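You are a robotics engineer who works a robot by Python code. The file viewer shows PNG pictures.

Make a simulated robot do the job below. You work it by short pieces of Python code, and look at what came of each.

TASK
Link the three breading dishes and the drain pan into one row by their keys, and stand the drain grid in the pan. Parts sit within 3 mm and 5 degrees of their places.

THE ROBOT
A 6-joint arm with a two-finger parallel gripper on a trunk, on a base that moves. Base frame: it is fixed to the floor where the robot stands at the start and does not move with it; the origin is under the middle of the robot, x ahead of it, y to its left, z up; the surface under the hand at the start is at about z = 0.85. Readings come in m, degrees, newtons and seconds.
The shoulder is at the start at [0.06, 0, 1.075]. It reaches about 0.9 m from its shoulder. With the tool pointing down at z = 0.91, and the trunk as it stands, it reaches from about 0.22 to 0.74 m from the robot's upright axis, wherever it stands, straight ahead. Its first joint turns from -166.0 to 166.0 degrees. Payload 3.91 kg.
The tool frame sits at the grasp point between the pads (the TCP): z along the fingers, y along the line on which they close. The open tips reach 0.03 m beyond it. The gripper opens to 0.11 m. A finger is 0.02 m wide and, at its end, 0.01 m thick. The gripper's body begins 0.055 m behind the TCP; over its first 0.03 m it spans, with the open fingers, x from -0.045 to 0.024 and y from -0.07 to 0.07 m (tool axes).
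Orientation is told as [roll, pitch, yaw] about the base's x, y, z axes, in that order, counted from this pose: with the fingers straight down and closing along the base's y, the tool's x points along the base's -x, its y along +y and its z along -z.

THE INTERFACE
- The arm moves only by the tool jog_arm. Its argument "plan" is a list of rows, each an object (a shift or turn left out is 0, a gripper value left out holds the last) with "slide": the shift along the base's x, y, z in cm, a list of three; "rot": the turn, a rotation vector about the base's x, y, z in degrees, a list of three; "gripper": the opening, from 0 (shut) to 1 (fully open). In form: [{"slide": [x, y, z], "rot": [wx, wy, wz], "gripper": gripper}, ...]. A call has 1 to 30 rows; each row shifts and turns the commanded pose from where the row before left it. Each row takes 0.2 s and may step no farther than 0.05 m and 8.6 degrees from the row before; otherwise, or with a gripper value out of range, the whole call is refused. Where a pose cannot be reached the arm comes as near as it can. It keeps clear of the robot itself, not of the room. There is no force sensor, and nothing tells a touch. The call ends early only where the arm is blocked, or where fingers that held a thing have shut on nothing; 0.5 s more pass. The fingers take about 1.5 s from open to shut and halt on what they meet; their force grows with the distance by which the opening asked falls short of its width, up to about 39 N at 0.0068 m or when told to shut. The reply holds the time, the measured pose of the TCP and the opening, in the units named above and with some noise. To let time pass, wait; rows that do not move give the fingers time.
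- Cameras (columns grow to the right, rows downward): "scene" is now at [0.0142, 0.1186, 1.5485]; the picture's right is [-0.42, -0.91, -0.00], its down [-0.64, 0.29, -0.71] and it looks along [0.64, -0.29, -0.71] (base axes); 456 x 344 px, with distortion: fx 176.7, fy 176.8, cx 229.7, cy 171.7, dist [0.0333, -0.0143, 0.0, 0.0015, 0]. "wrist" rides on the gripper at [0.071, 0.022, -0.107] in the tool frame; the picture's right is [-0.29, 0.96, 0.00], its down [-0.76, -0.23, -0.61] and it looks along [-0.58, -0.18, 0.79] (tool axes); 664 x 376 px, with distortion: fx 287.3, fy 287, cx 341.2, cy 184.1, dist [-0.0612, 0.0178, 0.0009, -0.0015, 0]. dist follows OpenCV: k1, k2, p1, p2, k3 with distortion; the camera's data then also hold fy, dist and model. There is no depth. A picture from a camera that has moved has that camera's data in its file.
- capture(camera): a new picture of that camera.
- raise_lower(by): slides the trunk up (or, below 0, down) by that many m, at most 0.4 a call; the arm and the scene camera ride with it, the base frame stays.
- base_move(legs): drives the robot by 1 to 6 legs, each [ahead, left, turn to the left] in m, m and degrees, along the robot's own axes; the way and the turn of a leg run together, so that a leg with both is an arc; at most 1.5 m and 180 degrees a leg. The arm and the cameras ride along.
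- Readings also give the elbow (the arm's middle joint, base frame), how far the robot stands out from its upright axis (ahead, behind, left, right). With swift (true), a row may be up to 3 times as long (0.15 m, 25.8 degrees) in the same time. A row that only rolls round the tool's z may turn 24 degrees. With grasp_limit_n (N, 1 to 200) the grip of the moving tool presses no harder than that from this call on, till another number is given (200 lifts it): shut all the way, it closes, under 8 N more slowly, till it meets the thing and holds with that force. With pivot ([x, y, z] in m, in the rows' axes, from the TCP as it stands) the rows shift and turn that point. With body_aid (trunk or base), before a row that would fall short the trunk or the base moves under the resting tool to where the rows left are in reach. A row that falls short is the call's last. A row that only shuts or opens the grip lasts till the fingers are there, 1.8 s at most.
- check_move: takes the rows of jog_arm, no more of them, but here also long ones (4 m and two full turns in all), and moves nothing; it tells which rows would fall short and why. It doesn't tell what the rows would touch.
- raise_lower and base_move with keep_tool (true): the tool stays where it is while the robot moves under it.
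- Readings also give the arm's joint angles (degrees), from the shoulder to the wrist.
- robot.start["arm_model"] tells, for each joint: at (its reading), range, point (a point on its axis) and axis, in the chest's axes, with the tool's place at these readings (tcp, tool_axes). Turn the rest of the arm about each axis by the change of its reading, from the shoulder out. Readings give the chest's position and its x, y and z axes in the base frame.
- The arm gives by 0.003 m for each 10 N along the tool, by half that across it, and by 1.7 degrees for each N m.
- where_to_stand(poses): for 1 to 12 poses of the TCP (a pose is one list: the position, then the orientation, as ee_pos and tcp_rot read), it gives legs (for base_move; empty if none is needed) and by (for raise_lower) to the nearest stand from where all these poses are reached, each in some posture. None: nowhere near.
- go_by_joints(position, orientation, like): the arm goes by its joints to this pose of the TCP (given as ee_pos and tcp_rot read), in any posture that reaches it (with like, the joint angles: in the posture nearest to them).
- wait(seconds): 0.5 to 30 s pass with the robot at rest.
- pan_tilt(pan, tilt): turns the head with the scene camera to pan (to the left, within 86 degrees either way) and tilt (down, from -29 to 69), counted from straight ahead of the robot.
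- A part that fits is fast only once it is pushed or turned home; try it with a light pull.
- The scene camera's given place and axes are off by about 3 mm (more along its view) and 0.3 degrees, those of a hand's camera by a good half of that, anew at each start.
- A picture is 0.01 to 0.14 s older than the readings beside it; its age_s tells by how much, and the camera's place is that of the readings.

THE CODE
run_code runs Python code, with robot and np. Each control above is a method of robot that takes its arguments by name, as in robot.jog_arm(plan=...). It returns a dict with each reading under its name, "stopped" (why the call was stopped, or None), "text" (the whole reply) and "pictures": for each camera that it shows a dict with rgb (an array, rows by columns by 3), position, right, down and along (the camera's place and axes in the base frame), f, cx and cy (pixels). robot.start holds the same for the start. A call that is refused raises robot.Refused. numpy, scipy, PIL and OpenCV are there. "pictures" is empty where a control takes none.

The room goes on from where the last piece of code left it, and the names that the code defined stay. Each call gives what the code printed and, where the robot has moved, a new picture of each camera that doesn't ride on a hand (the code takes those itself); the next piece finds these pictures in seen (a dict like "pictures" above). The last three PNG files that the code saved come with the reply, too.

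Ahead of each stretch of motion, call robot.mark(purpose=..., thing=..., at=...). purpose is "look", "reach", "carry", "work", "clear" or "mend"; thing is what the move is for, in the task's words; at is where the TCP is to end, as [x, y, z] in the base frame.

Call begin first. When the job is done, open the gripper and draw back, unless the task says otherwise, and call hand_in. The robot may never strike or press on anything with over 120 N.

Request:
begin()

```text
The code runs in /workdir/runs/start0.
t: 0.0
ee_pos: [0.284, -0.3405, 1.1589]
tcp_rot: [0.0, 0.1, -0.1]
width: 0.1101
joint angles: [56.6, 16.7, 0.0, 79.9, 0.0, 83.4, -56.6]
elbow: [0.1026, -0.0652, 1.4311]
trunk travel left (down, up): [-0.515, 0.075]
robot x, y, heading: [-0.0026, 0.0048, -0.3]
stands out: [0.337, 0.296, 0.296, 0.41]
chest position: [0.0017, -0.0017, 1.0747]
chest axes: [[1.0, 0.0, -0.0001], [0.0, 1.0, 0.0002], [0.0001, -0.0002, 1.0]]
head pan, tilt: [-24.6, 45.0]
at 0 s; pictures: scene
```

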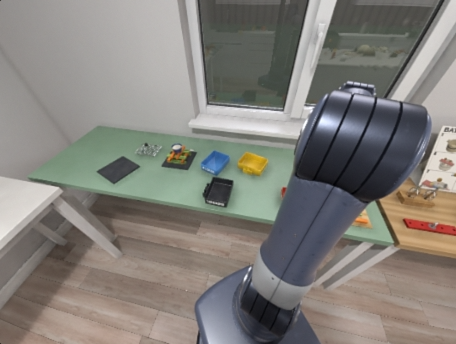

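```python
from PIL import Image
import cv2
print(robot.start.keys())
print(robot.start['text'])
print(robot.start['arm_model'])
def save(p,name,sc=1,crop=None):
    im=Image.fromarray(np.array(p['rgb']).astype(np.uint8))
    if crop: im=im.crop(crop)
    if sc!=1: im=im.resize((int(im.width*sc),int(im.height*sc)),Image.LANCZOS)
    im.save(name)
s=robot.capture(camera='scene')['pictures']['scene']
w=robot.capture(camera='wrist')['pictures']['wrist']
print({k:v for k,v in s.items() if k!='rgb'})
print({k:v for k,v in w.items() if k!='rgb'})
save(s,'s.png',3); save(w,'w.png',2); save(s,'s2.png',6,(80,110,320,240))
```

```text
dict_keys(['stopped', 'text', 't', 'ee_pos', 'tcp_rot', 'width', 'joint angles', 'elbow', 'trunk travel left (down, up)', 'robot x, y, heading', 'stands out', 'chest position', 'chest axes', 'head pan, tilt', 'pictures', 'arm_model'])
t: 0.0
ee_pos: [0.284, -0.3405, 1.1589]
tcp_rot: [0.0, 0.1, -0.1]
width: 0.1101
joint angles: [56.6, 16.7, 0.0, 79.9, 0.0, 83.4, -56.6]
elbow: [0.1026, -0.0652, 1.4311]
trunk travel left (down, up): [-0.515, 0.075]
robot x, y, heading: [-0.0026, 0.0048, -0.3]
stands out: [0.337, 0.296, 0.296, 0.41]
chest position: [0.0017, -0.0017, 1.0747]
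chest axes: [[1.0, 0.0, -0.0001], [0.0, 1.0, 0.0002], [0.0001, -0.0002, 1.0]]
head pan, tilt: [-24.6, 45.0]
{'at': [56.63, 16.75, 0.0, 79.88, 0.0, 83.37, -56.63], 'range': [[-164.0, 164.0], [-84.0, 118.0], [0.0, 0.0], [2.0, 152.0], [-164.0, 164.0], [-115.0, 115.0], [-172.0, 172.0]], 'point': [[0.0599, 0.0002, -0.1655], [0.0598, 0.0002, 0.0002], [0.0771, -0.026, 0.1047], [0.1017, -0.0633, 0.3574], [0.1585, -0.1496, 0.3152], [0.2834, -0.3391, 0.2889], [0.2834, -0.3392, 0.2189]], 'axis': [[0.0001, -0.0002, -1.0], [0.8351, 0.5501, 0.0], [0.0, 0.0, 0.0], [0.8351, 0.5501, 0.0], [0.5465, -0.8295, -0.1152], [0.8351, 0.5501, 0.0], [0.0001, -0.0002, -1.0]], 'slides': [False, False, False, False, False, False, False], 'tcp': [0.2834, -0.3392, 0.0839], 'tool_axes': [[-1.0, -0.0001, -0.0001], [-0.0001, 1.0, -0.0002], [0.0001, -0.0002, -1.0]]}
{'position': array([0.0142, 0.1186, 1.5485]), 'right': array([-4.168e-01, -9.090e-01, -1.000e-04]), 'down': array([-0.643 ,  0.295 , -0.7068]), 'along': array([ 0.6425, -0.2945, -0.7074]), 'f': 176.7, 'cx': 229.7, 'cy': 171.7, 'fy': 176.8, 'dist': array([ 0.0333, -0.0143,  0.    ,  0.0015,  0.    ]), 'model': 'radial', 'age_s': 0.089}
{'position': array([ 0.2126, -0.3182,  1.2656]), 'right': array([0.2908, 0.9568, 0.0015]), 'down': array([ 0.7594, -0.2317,  0.608 ]), 'along': array([ 0.5821, -0.1757, -0.794 ]), 'f': 287.3, 'cx': 341.2, 'cy': 184.1, 'fy': 287.0, 'dist': array([-0.0612,  0.0178,  0.0009, -0.0015,  0.    ]), 'model': 'radial', 'age_s': 0.104}
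at 0 s; pictures: s.png, w.png, s2.png
```

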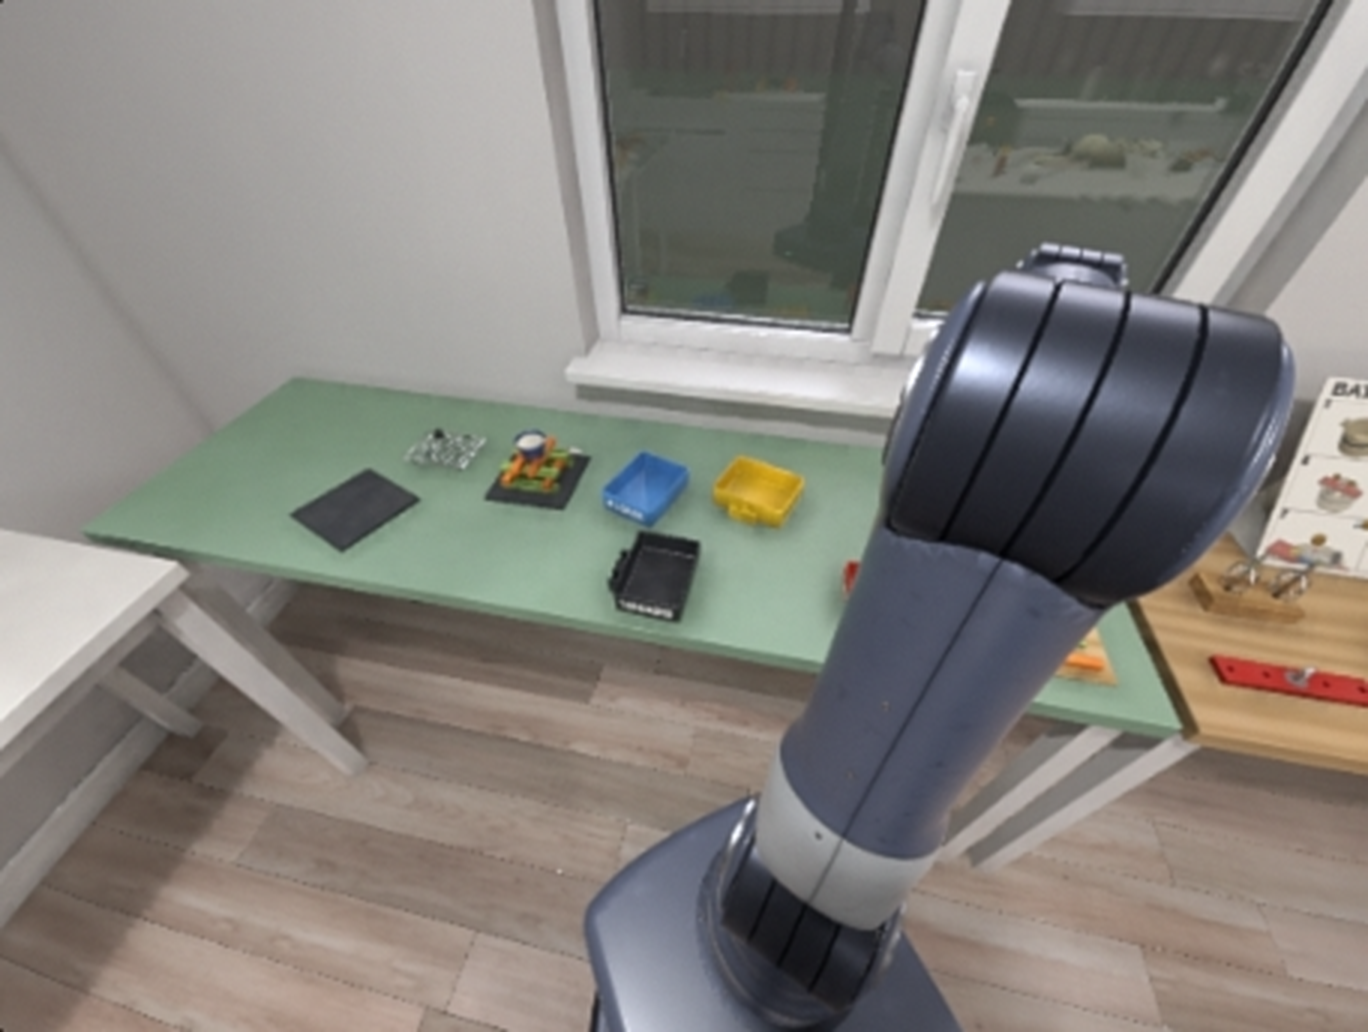

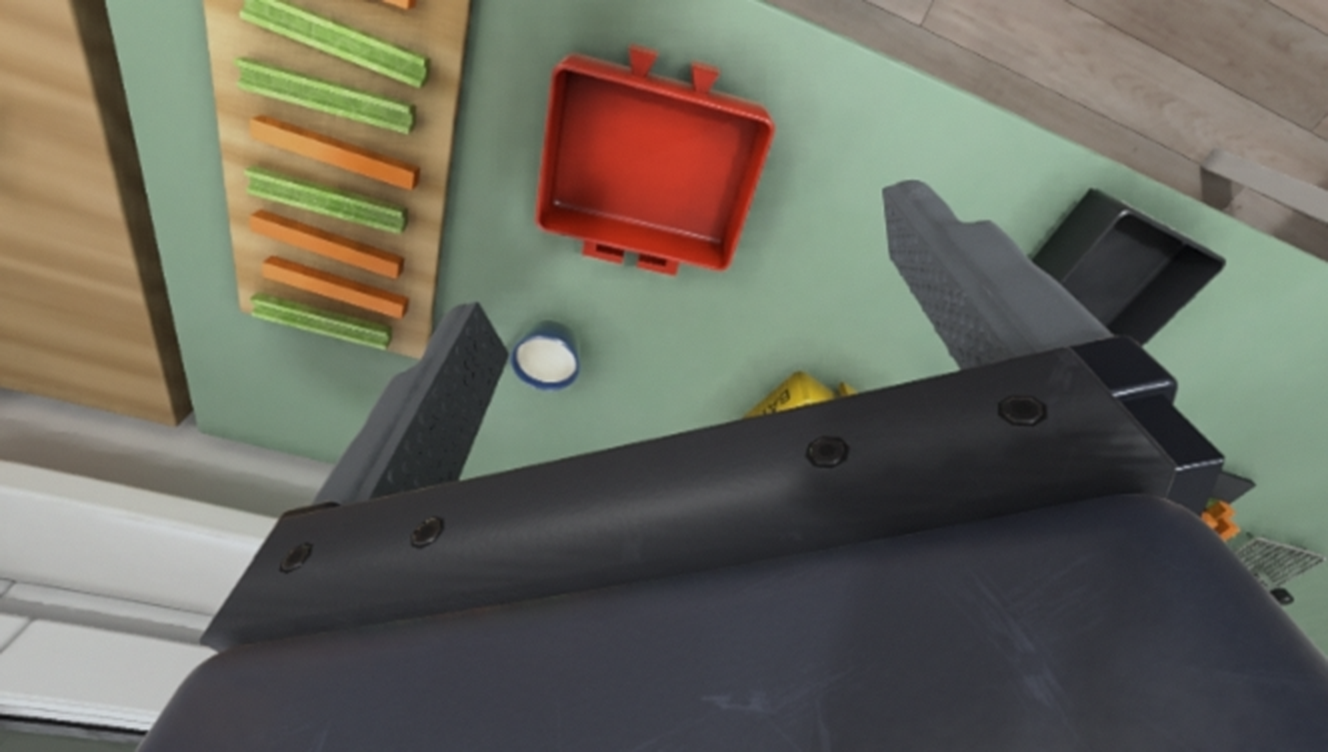

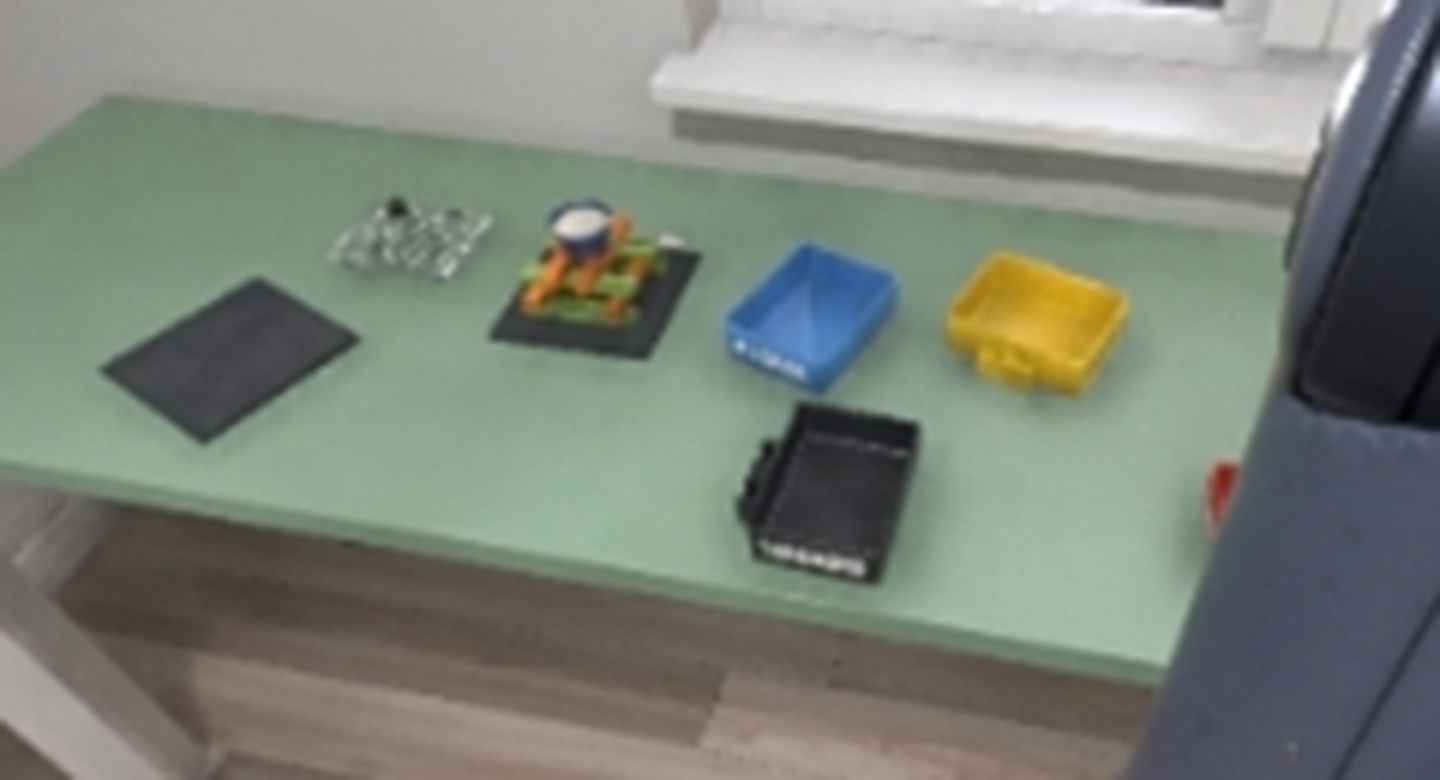

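```python
def KD(p):
    K=np.array([[p['f'],0,p['cx']],[0,p.get('fy',p['f']),p['cy']],[0,0,1.]])
    return K,np.array(p['dist'],float)
def Rc(p):
    R=np.array([p['right'],p['down'],p['along']],float)
    U,S,Vt=np.linalg.svd(R); return U@Vt
def proj(p,P):
    P=np.atleast_2d(np.array(P,float))
    Q=(P-p['position'])@Rc(p).T
    x=Q[:,0]/Q[:,2]; y=Q[:,1]/Q[:,2]
    k1,k2,p1,p2,k3=p['dist']
    r2=x*x+y*y; rad=1+k1*r2+k2*r2*r2+k3*r2**3
    xd=x*rad+2*p1*x*y+p2*(r2+2*x*x); yd=y*rad+p1*(r2+2*y*y)+2*p2*x*y
    uv=np.stack([p['f']*xd+p['cx'],p['fy']*yd+p['cy']],1)
    uv[(Q[:,2]<=0.01)|(r2>3.5)]=-1e4
    return uv
def ray(p,uv):
    K,D=KD(p)
    n=cv2.undistortPointsIter(np.array(uv,float).reshape(-1,1,2),K,D,None,None,(3,100,1e-10)).reshape(-1,2)
    d=np.c_[n,np.ones(len(n))]@Rc(p)
    return d/np.linalg.norm(d,axis=1,keepdims=True)
def hit(p,uv,z):
    d=ray(p,uv); t=(z-p['position'][2])/d[:,2]
    return p['position']+d*t[:,None]
def topdown(p,z,xr,yr,res=0.001,grid=0.05,name=None):
    xs=np.arange(xr[1],xr[0],-res); ys=np.arange(yr[1],yr[0],-res)
    X,Y=np.meshgrid(xs,ys,indexing='ij')
    uv=proj(p,np.c_[X.ravel(),Y.ravel(),np.full(X.size,z)]).astype(np.float32)
    im=cv2.remap(np.array(p['rgb']).astype(np.uint8),uv[:,0].reshape(X.shape),uv[:,1].reshape(X.shape),cv2.INTER_CUBIC)
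    if grid:
        ov=im.copy()
        for x in np.arange(np.ceil(xr[0]/grid)*grid,xr[1],grid):
            r=int(round((xr[1]-x)/res)); cv2.line(ov,(0,r),(im.shape[1],r),(255,255,255),1)
        for y in np.arange(np.ceil(yr[0]/grid)*grid,yr[1],grid):
            c=int(round((yr[1]-y)/res)); cv2.line(ov,(c,0),(c,im.shape[0]),(255,255,255),1)
        im=cv2.addWeighted(im,0.75,ov,0.25,0)
        for x in np.arange(np.ceil(xr[0]/grid)*grid,xr[1],grid):
            r=int(round((xr[1]-x)/res)); cv2.putText(im,'%.2f'%x,(0,r-2),0,0.4,(255,0,255),1)
        for y in np.arange(np.ceil(yr[0]/grid)*grid,yr[1],grid):
            c=int(round((yr[1]-y)/res)); cv2.putText(im,'%.2f'%y,(c+1,12),0,0.4,(255,0,255),1)
    if name: Image.fromarray(im).save(name)
    return im
s0,w0=s,w
topdown(s,0.85,(-0.2,1.2),(-1.0,0.9),0.0015,0.1,'t1.png')
topdown(w,0.85,(0.1,0.8),(-0.7,0.2),0.0008,0.05,'t2.png')
save(w,'w.png',7,(250,10,410,150))
```

```text
at 0 s; pictures: t1.png, t2.png, w.png
```

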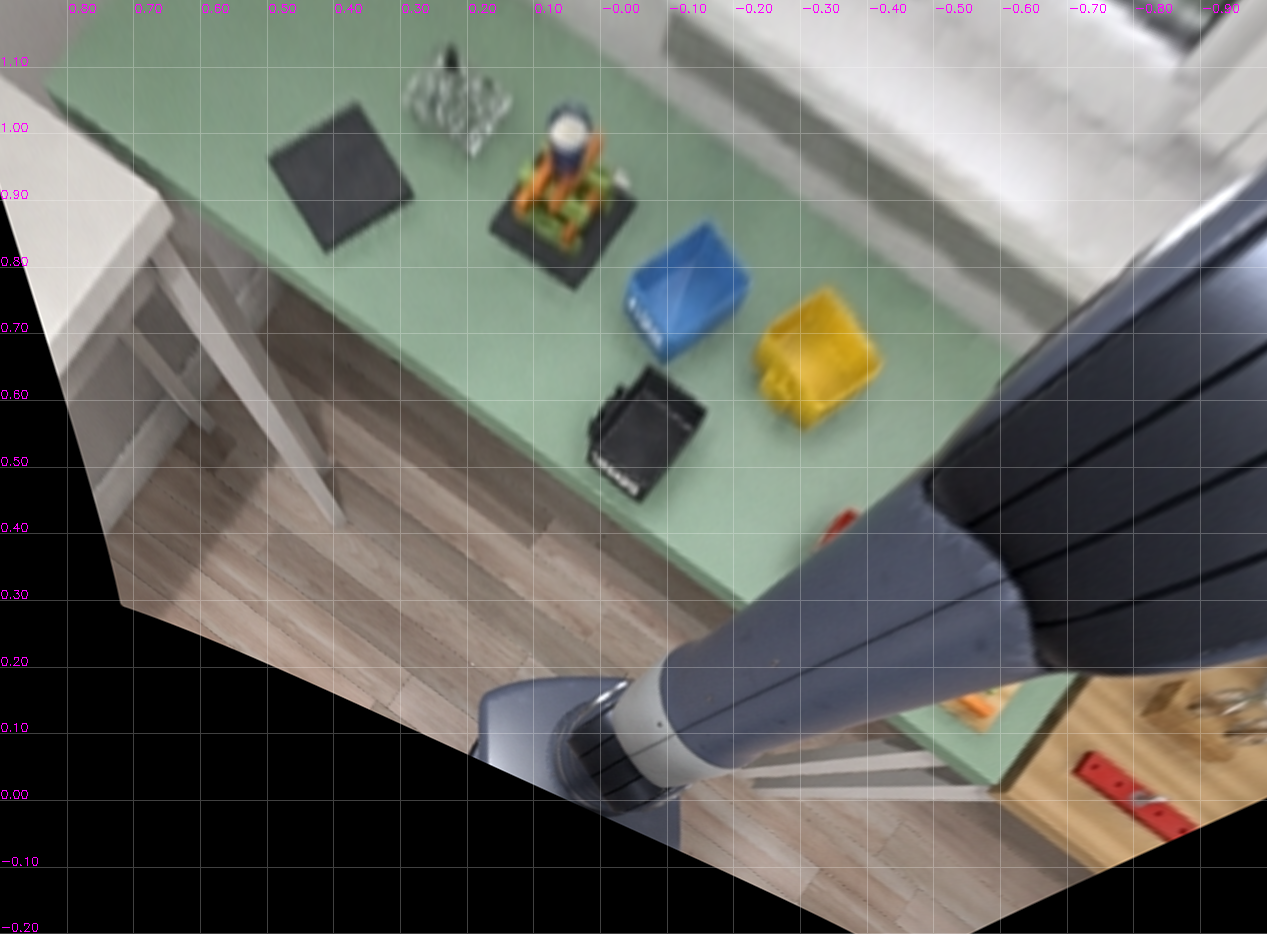

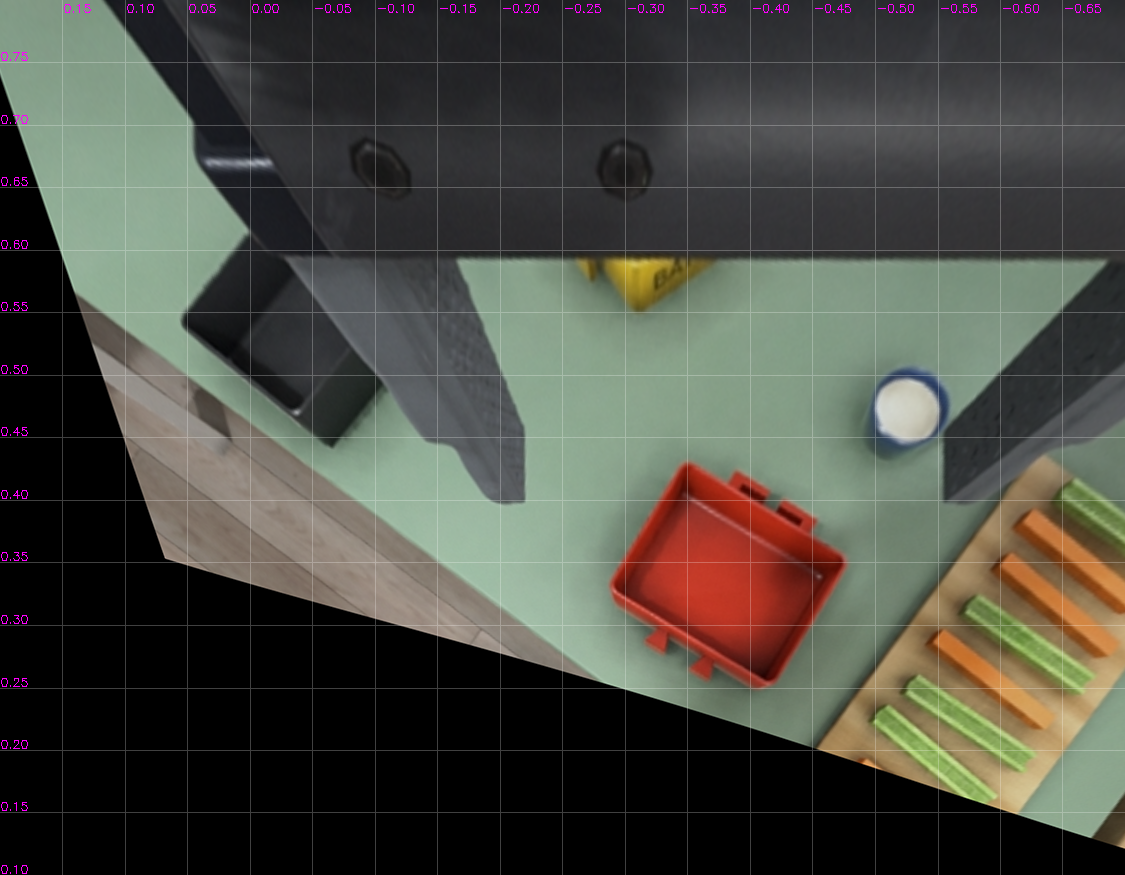

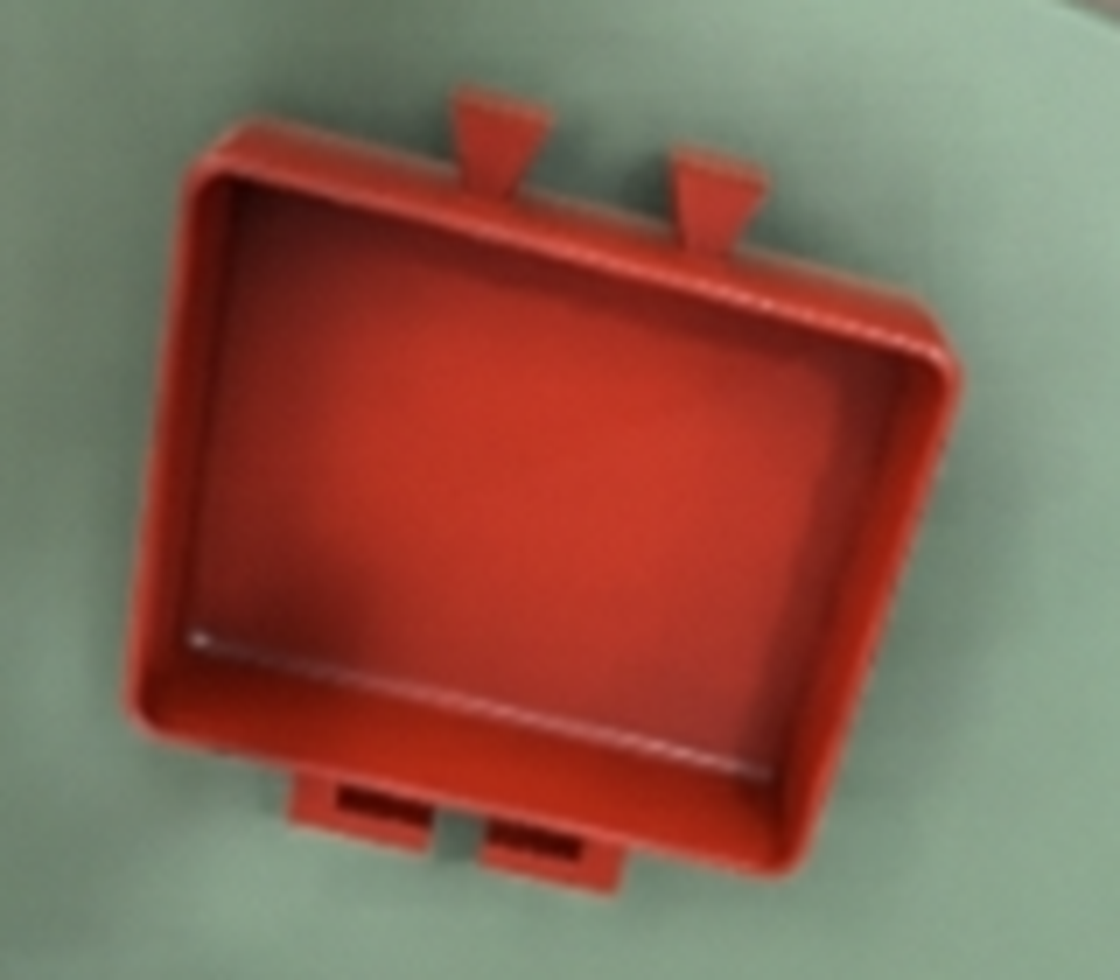

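```python
def cap(cam,n=4):
    ps=[robot.capture(camera=cam)['pictures'][cam] for _ in range(n)]
    p=dict(ps[0])
    p['rgb']=np.clip(np.mean([q['rgb'].astype(float) for q in ps],0)+0.5,0,255).astype(np.uint8)
    for k in ['position','right','down','along']: p[k]=np.mean([q[k] for q in ps],0)
    p['spread']=np.std([q['position'] for q in ps],0)
    return p
s0=cap('scene',8); w0=cap('wrist',6)
print(s0['spread'],w0['spread'],w0['position'])
e=hit(s0,np.array([[88,531],[450,594],[820,662],[1178,728]])/3-0.33,0.85); print(e)
d=e[0]-e[-1]; print(np.degrees(np.arctan2(d[1],d[0])))
e2=hit(w0,np.array([[758,0],[1000,110],[1326,260]])/2-0.25,0.85); print(e2)
d=e2[-1]-e2[0]; a=np.arctan2(d[1],d[0]); print(np.degrees(a))
n=np.array([np.sin(a),-np.cos(a)]); print(e[:,:2]@n,e2[:,:2]@n)
g=dict(s0); g['rgb']=(255*(s0['rgb']/255.)**0.6).astype(np.uint8)
save(g,'s2.png',14,(190,140,280,215))
save(s0,'s3.png',14,(125,130,205,180))
save(w0,'w.png',10,(590,225,664,315))
r=robot.capture(camera='wrist'); print(r['text'])
```

```text
[1.73472348e-18 1.38777878e-17 2.22044605e-16] [2.77555756e-17 0.00000000e+00 0.00000000e+00] [ 0.2126 -0.3182  1.2656]
[[ 1.06315801  0.82168476  0.85      ]
 [ 0.64880593  0.25505918  0.85      ]
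 [ 0.29713212 -0.21885964  0.85      ]
 [ 0.02558402 -0.58906971  0.85      ]]
53.66646485456787
[[ 0.25445183 -0.28125866  0.85      ]
 [ 0.36494173 -0.13374726  0.85      ]
 [ 0.56416749  0.13912342  0.85      ]]
53.619142019546224
[0.36855775 0.37106013 0.36903528 0.37000416] [0.37168569 0.37314385 0.37168569]
taken
at 0 s; pictures: s2.png, s3.png, w.png
```

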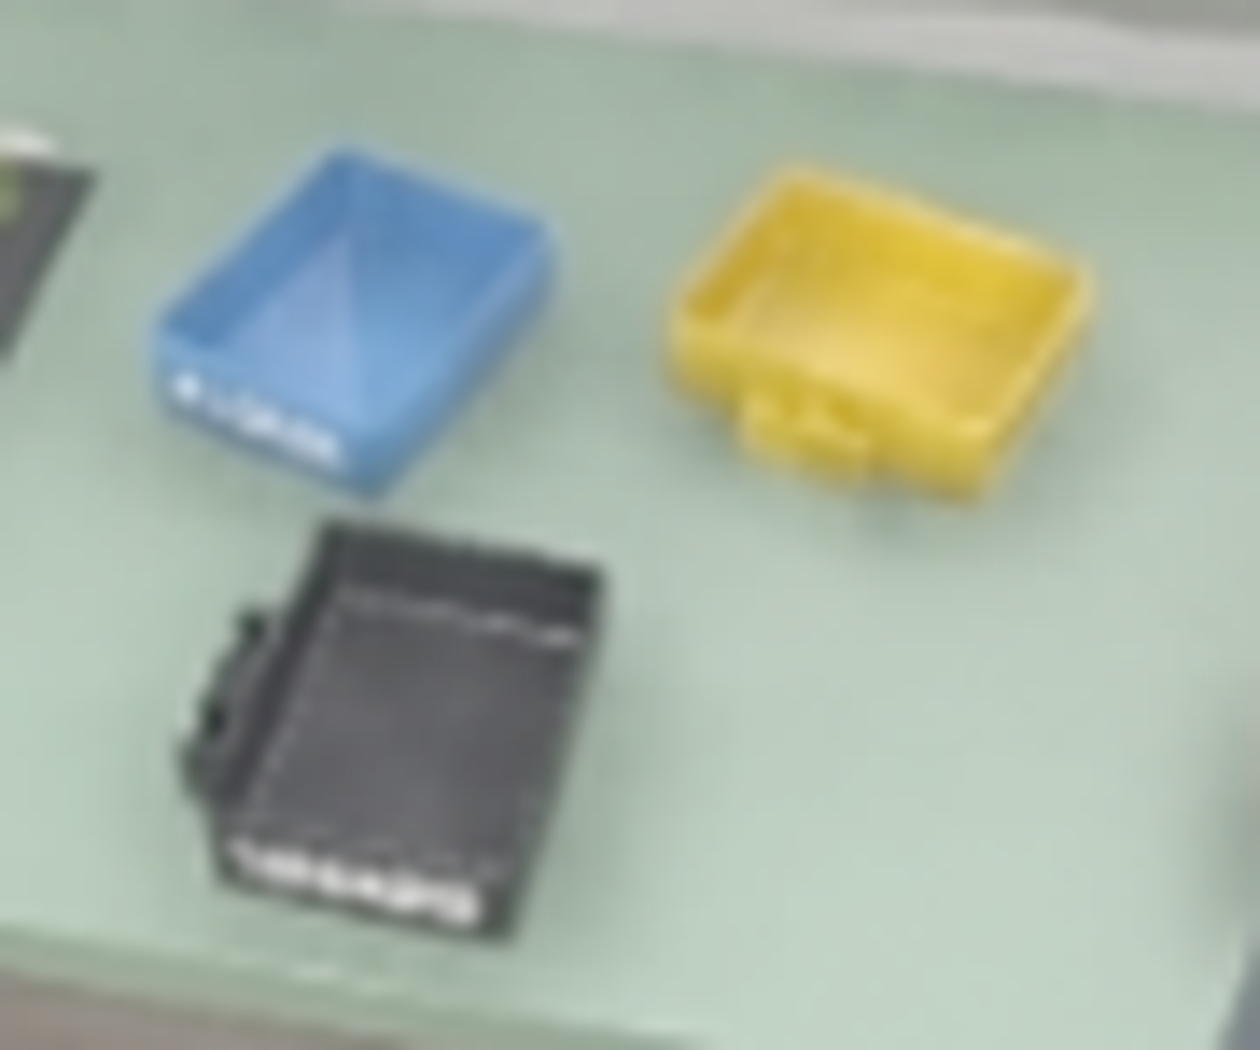

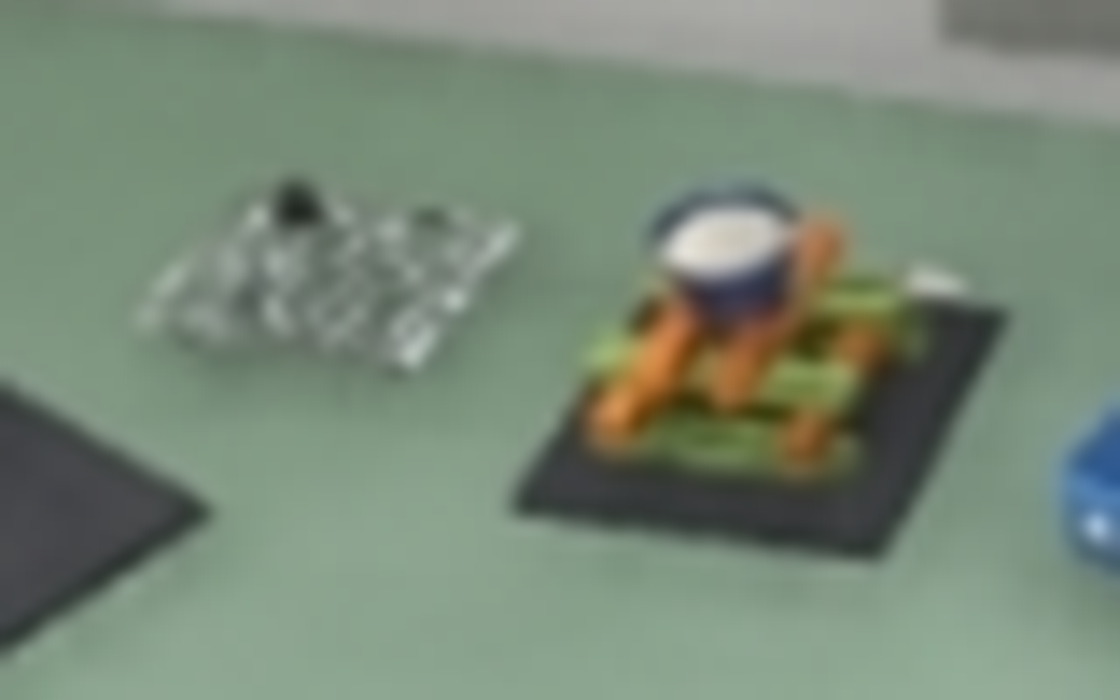

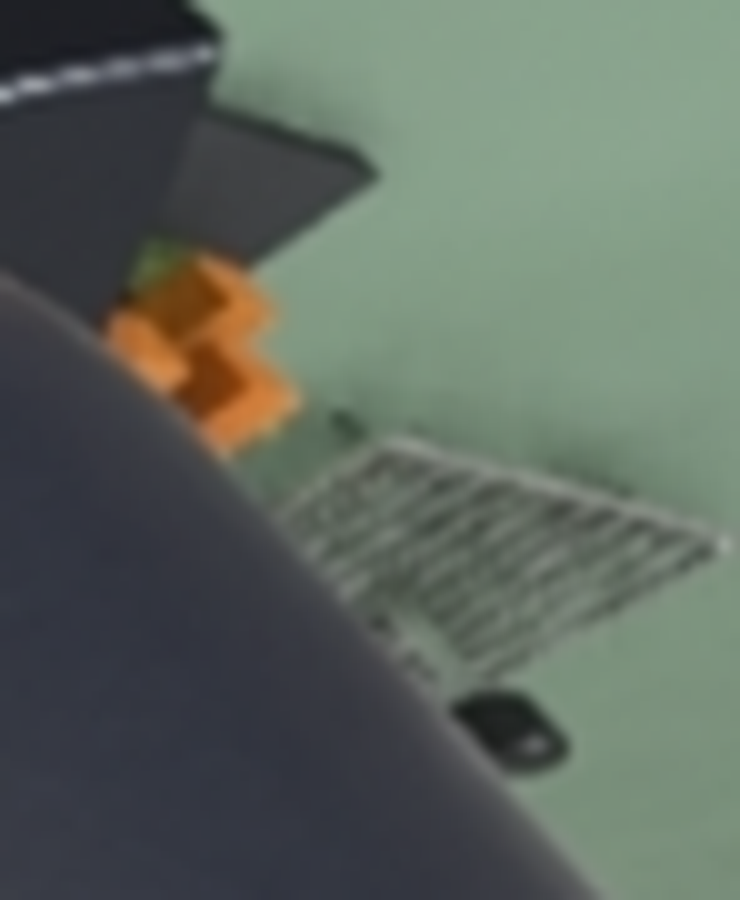

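```python
def show(r):
    print(r['text'])
robot.mark(purpose='reach',thing='breading dishes',at=[0.492,-0.158,1.159])
r=robot.base_move(legs=[[0.208,0.182,0]]); show(r)
w1=cap('wrist',6); s1=cap('scene',6)
save(w1,'w.png',2)
topdown(w1,0.87,(0.4,0.85),(-0.45,0.15),0.0005,0.05,'t2.png')
```

```text
t: 2.0
ee_pos: [0.4889, -0.1563, 1.1584]
tcp_rot: [0.0, 0.1, -0.1]
width: 0.1101
joint angles: [56.6, 16.7, 0.0, 79.9, 0.0, 83.4, -56.6]
elbow: [0.3069, 0.1185, 1.4325]
trunk travel left (down, up): [-0.515, 0.075]
robot x, y, heading: [0.204, 0.18, -0.1]
stands out: [0.337, 0.296, 0.296, 0.41]
chest position: [0.2058, 0.1817, 1.0751]
chest axes: [[1.0, -0.0001, 0.0001], [0.0001, 1.0, 0.0005], [-0.0001, -0.0005, 1.0]]
head pan, tilt: [-24.6, 45.0]
at 2 s; pictures: scene, w.png, t2.png
```

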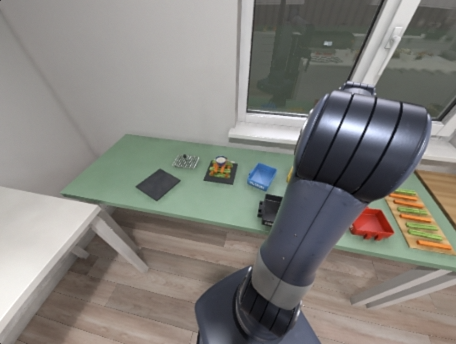

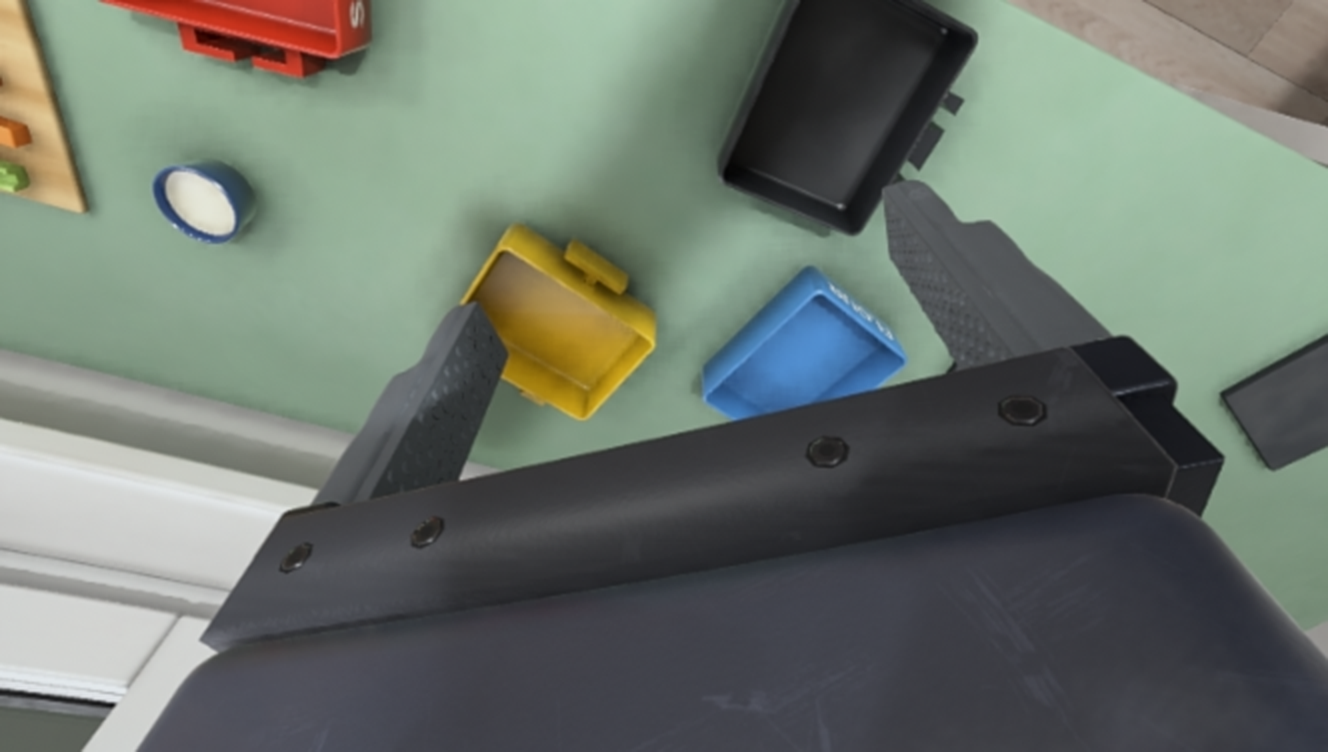

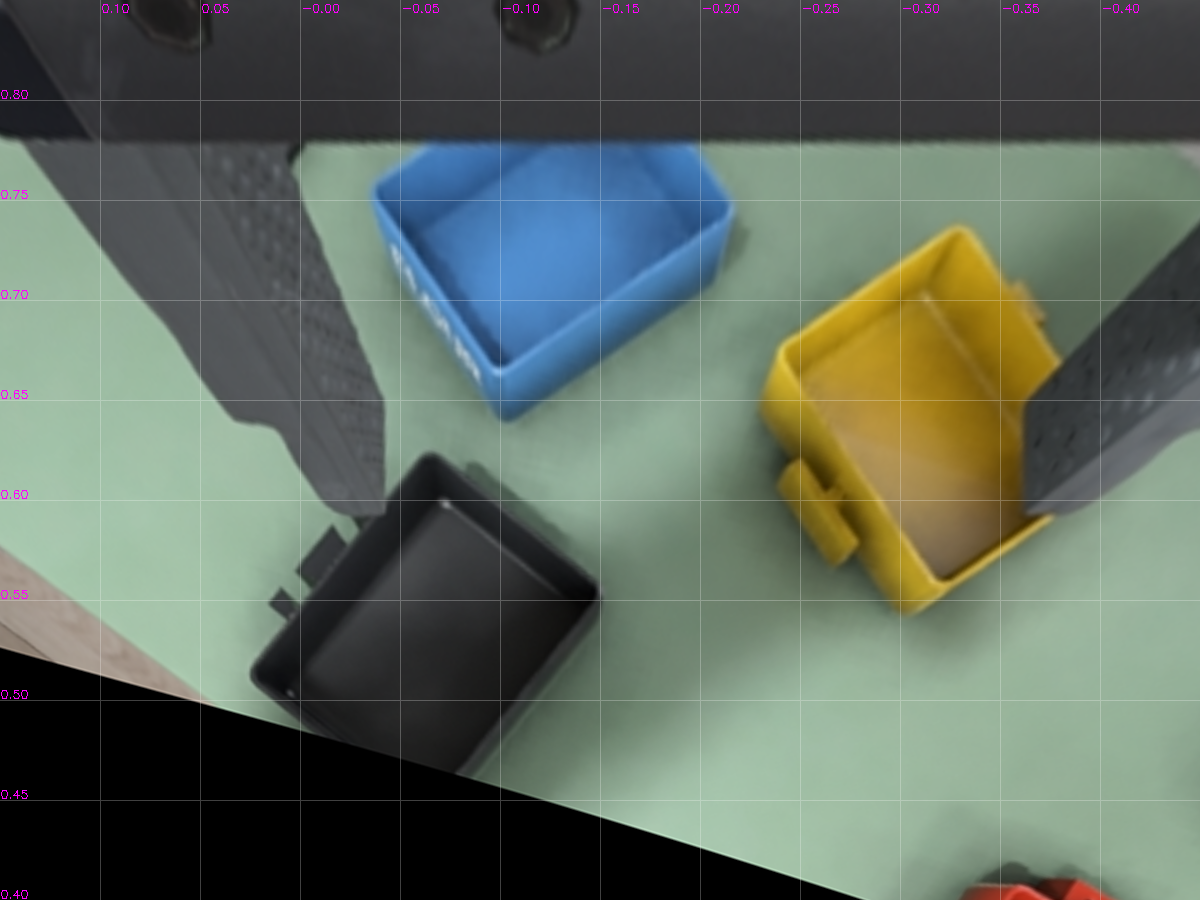

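```python
def gam(p,g=0.6):
    q=dict(p); q['rgb']=(255*(p['rgb']/255.)**g).astype(np.uint8); return q
save(w1,'a.png',9,(45,0,195,50))
save(w1,'b.png',9,(220,100,340,220))
save(gam(w1),'c.png',8,(350,0,500,125))
```

```text
at 2 s; pictures: a.png, b.png, c.png
```

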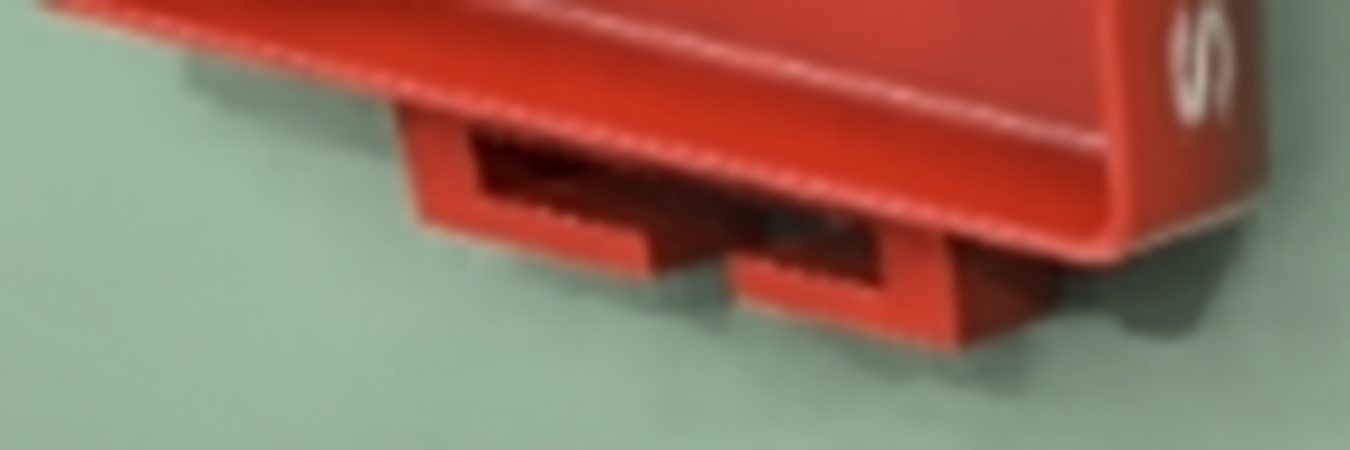

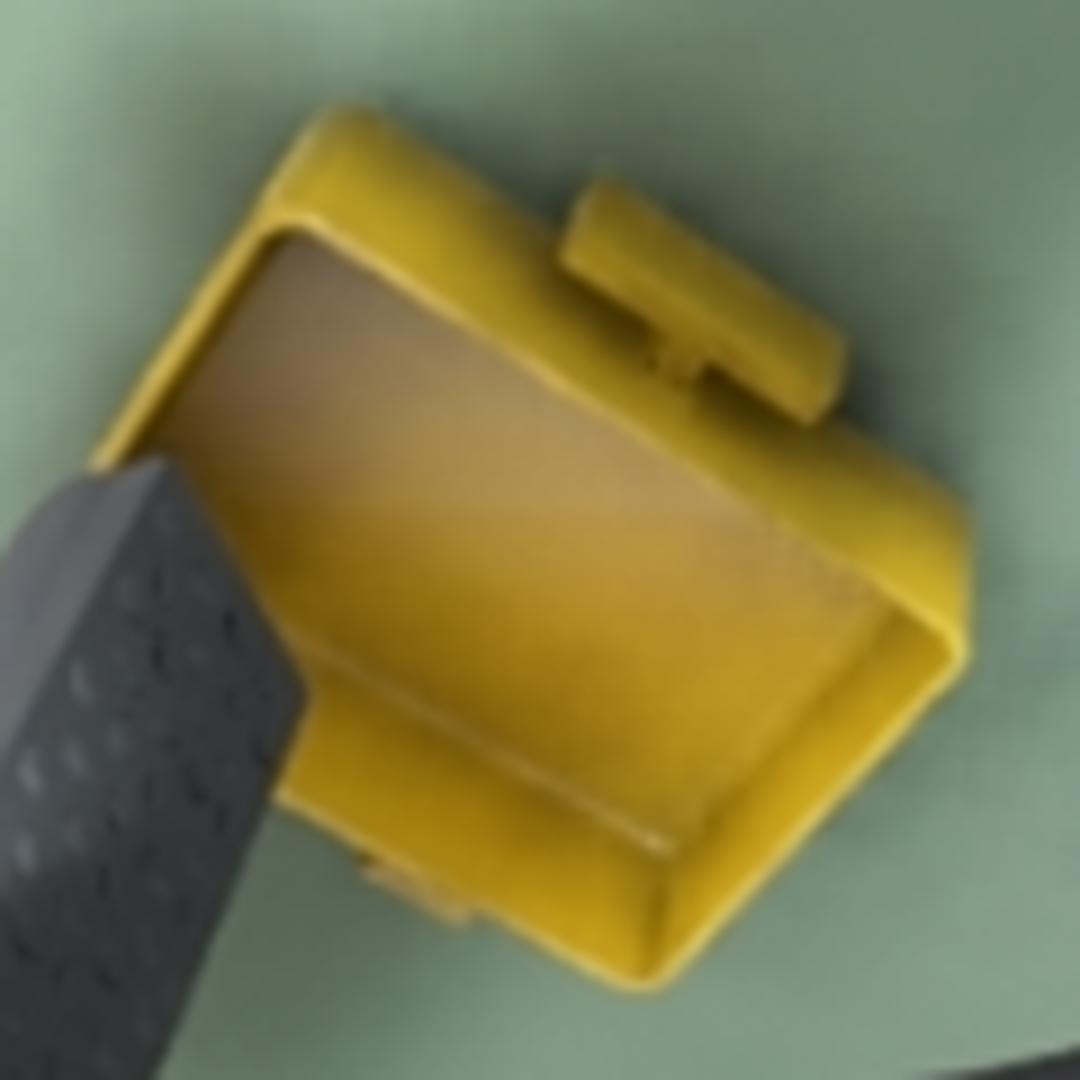

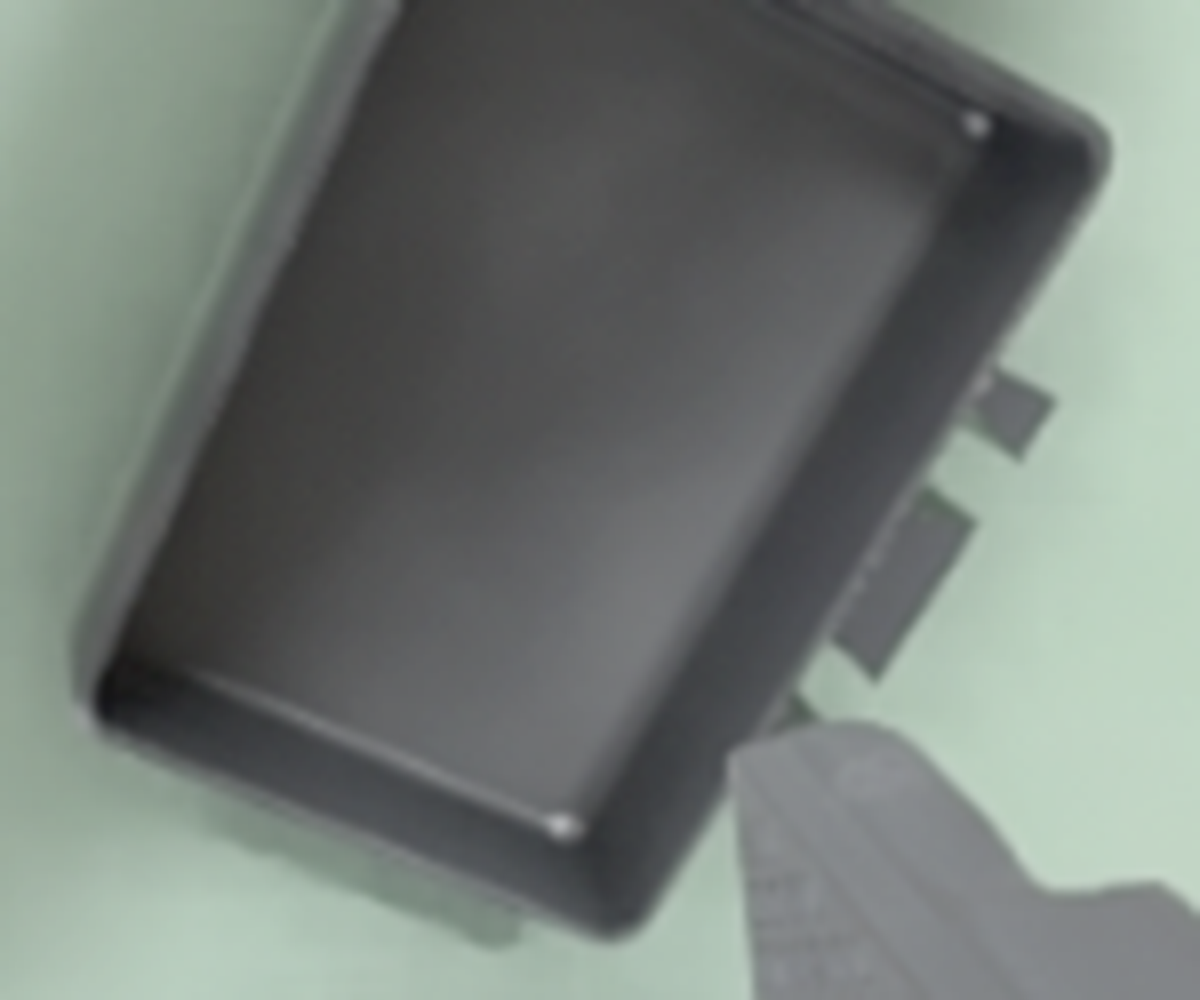

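```python
from scipy.optimize import least_squares
from scipy.spatial.transform import Rotation as Rot
from scipy import ndimage as ndi
def tri(obs):
    A=np.zeros((3,3)); b=np.zeros(3)
    for p,uv in obs:
        d=ray(p,uv)[0]; M=np.eye(3)-np.outer(d,d); A+=M; b+=M@p['position']
    X=np.linalg.solve(A,b)
    return X,[np.round(proj(p,X)[0]-uv,2) for p,uv in obs]
def zp(x,y,sc,x0,y0): return np.array([(x+.5)/sc-.5+x0,(y+.5)/sc-.5+y0])
np.set_printoptions(precision=4,suppress=True,linewidth=150)
for nm,a_,b_ in [('sock out L',(288,820),(420,218)),('sock out R',(615,896),(958,350)),('neck L',(430,856),(652,278)),('neck R',(480,864),(735,298)),('rim R',(795,875),(1108,260)),('floor R',(770,772),(1105,143))]:
    print(nm,tri([(w0,zp(*a_,7,250,10)),(w1,zp(*b_,9,45,0))]))
print('black corner',tri([(w0,zp(1224,262,2,0,0)),(w1,zp(1108,145,8,350,0))]))
print('black floor glint',tri([(w0,zp(1128,211,2,0,0)),(w1,zp(975,122,8,350,0))]))
print('yellow bottom',tri([(w0,zp(801,371,2,0,0)),(w1,zp(345,105,9,220,100))]))
print('cup',tri([(w0,zp(546,360,2,0,0)),(w1,zp(196,203,2,0,0))]))
print('slate corner',tri([(w0,zp(378,175,10,590,225)),(s0,zp(512,508,14,125,130))]))
topdown(s1,0.85,(0.2,1.2),(-0.6,0.6),0.001,0.1,'t1.png')
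```

```text
sock out L (array([ 0.3733, -0.4448,  0.8764]), [array([-0.03,  0.06]), array([ 0.03, -0.08])])
sock out R (array([ 0.4107, -0.3839,  0.877 ]), [array([-0.05,  0.09]), array([ 0.05, -0.11])])
neck L (array([ 0.3896, -0.4186,  0.8775]), [array([-0.01,  0.02]), array([ 0.01, -0.03])])
neck R (array([ 0.3951, -0.4094,  0.8768]), [array([-0.11,  0.21]), array([ 0.11, -0.26])])
rim R (array([ 0.4076, -0.3445,  0.8966]), [array([-0.36,  0.65]), array([ 0.34, -0.86])])
floor R (array([ 0.394 , -0.3458,  0.8773]), [array([-0.8 ,  1.47]), array([ 0.71, -1.94])])
black corner (array([0.5063, 0.0148, 0.8942]), [array([ 0.12, -0.08]), array([-0.12,  0.13])])
black floor glint (array([0.5345, 0.0458, 0.7412]), [array([ 2.78, -2.07]), array([-2.73,  3.06])])
yellow bottom (array([ 0.5474, -0.3075,  0.8551]), [array([-0.03,  0.06]), array([ 0.04, -0.08])])
cup (array([ 0.4554, -0.5124,  0.8774]), [array([-0.2 ,  0.42]), array([ 0.26, -0.48])])
slate corner (array([0.8609, 0.1665, 0.851 ]), [array([-0.24, -1.51]), array([-0.06, -0.58])])
at 2 s; pictures: t1.png
```

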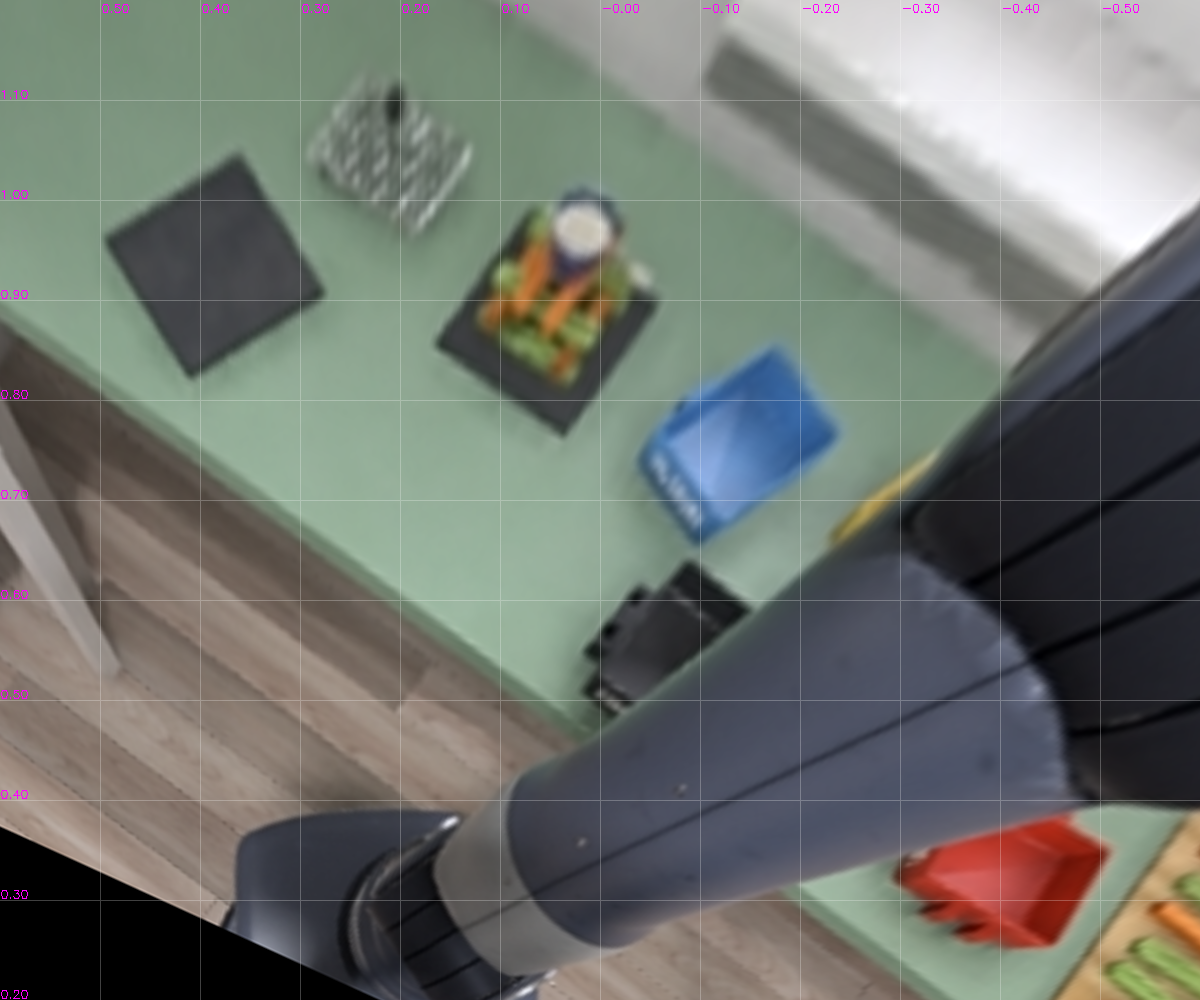

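```python
def Rz(d): return Rot.from_euler('z',d,degrees=True).as_matrix()
def rrect(a,b,r,n=5):
    P=[]
    for cx,cy,a0 in [(a-r,b-r,0),(-a+r,b-r,90),(-a+r,-b+r,180),(a-r,-b+r,270)]:
        for t in np.radians(np.linspace(a0,a0+90,n)): P.append([cx+r*np.cos(t),cy+r*np.sin(t)])
    return np.array(P)
def localview(p,c,R,z,xr,yr,res=0.0002,grid=0.01,name=None):
    # local x to the right, local y up
    xs=np.arange(xr[0],xr[1],res); ys=np.arange(yr[1],yr[0],-res)
    X,Y=np.meshgrid(xs,ys)
    P=np.c_[X.ravel(),Y.ravel(),np.full(X.size,z)]@R.T+c
    uv=proj(p,P).astype(np.float32)
    im=cv2.remap(np.array(p['rgb']).astype(np.uint8),uv[:,0].reshape(X.shape),uv[:,1].reshape(X.shape),cv2.INTER_CUBIC)
    if grid:
        ov=im.copy()
        gx=np.arange(np.ceil(xr[0]/grid)*grid,xr[1],grid); gy=np.arange(np.ceil(yr[0]/grid)*grid,yr[1],grid)
        for x in gx: c_=int(round((x-xr[0])/res)); cv2.line(ov,(c_,0),(c_,im.shape[0]),(255,255,255),1)
        for y in gy: r=int(round((yr[1]-y)/res)); cv2.line(ov,(0,r),(im.shape[1],r),(255,255,255),1)
        im=cv2.addWeighted(im,0.75,ov,0.25,0)
        for x in gx: c_=int(round((x-xr[0])/res)); cv2.putText(im,'%d'%round(x*1000),(c_+1,12),0,0.4,(255,0,255),1)
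        for y in gy: r=int(round((yr[1]-y)/res)); cv2.putText(im,'%d'%round(y*1000),(0,r-2),0,0.4,(255,0,255),1)
    if name: Image.fromarray(im).save(name)
    return im
cr=np.array([0.327,-0.375,0.85])
localview(w0,cr,Rz(148.3),0.045,(-0.09,0.09),(-0.085,0.085),name='a.png')
localview(w0,cr,Rz(148.3),0.027,(-0.09,0.09),(-0.085,0.085),name='b.png')
localview(gam(w1),np.array([0.527,-0.065,0.85]),Rz(226),0.045,(-0.09,0.09),(-0.085,0.085),name='c.png');
```

```text
at 2 s; pictures: a.png, b.png, c.png
```

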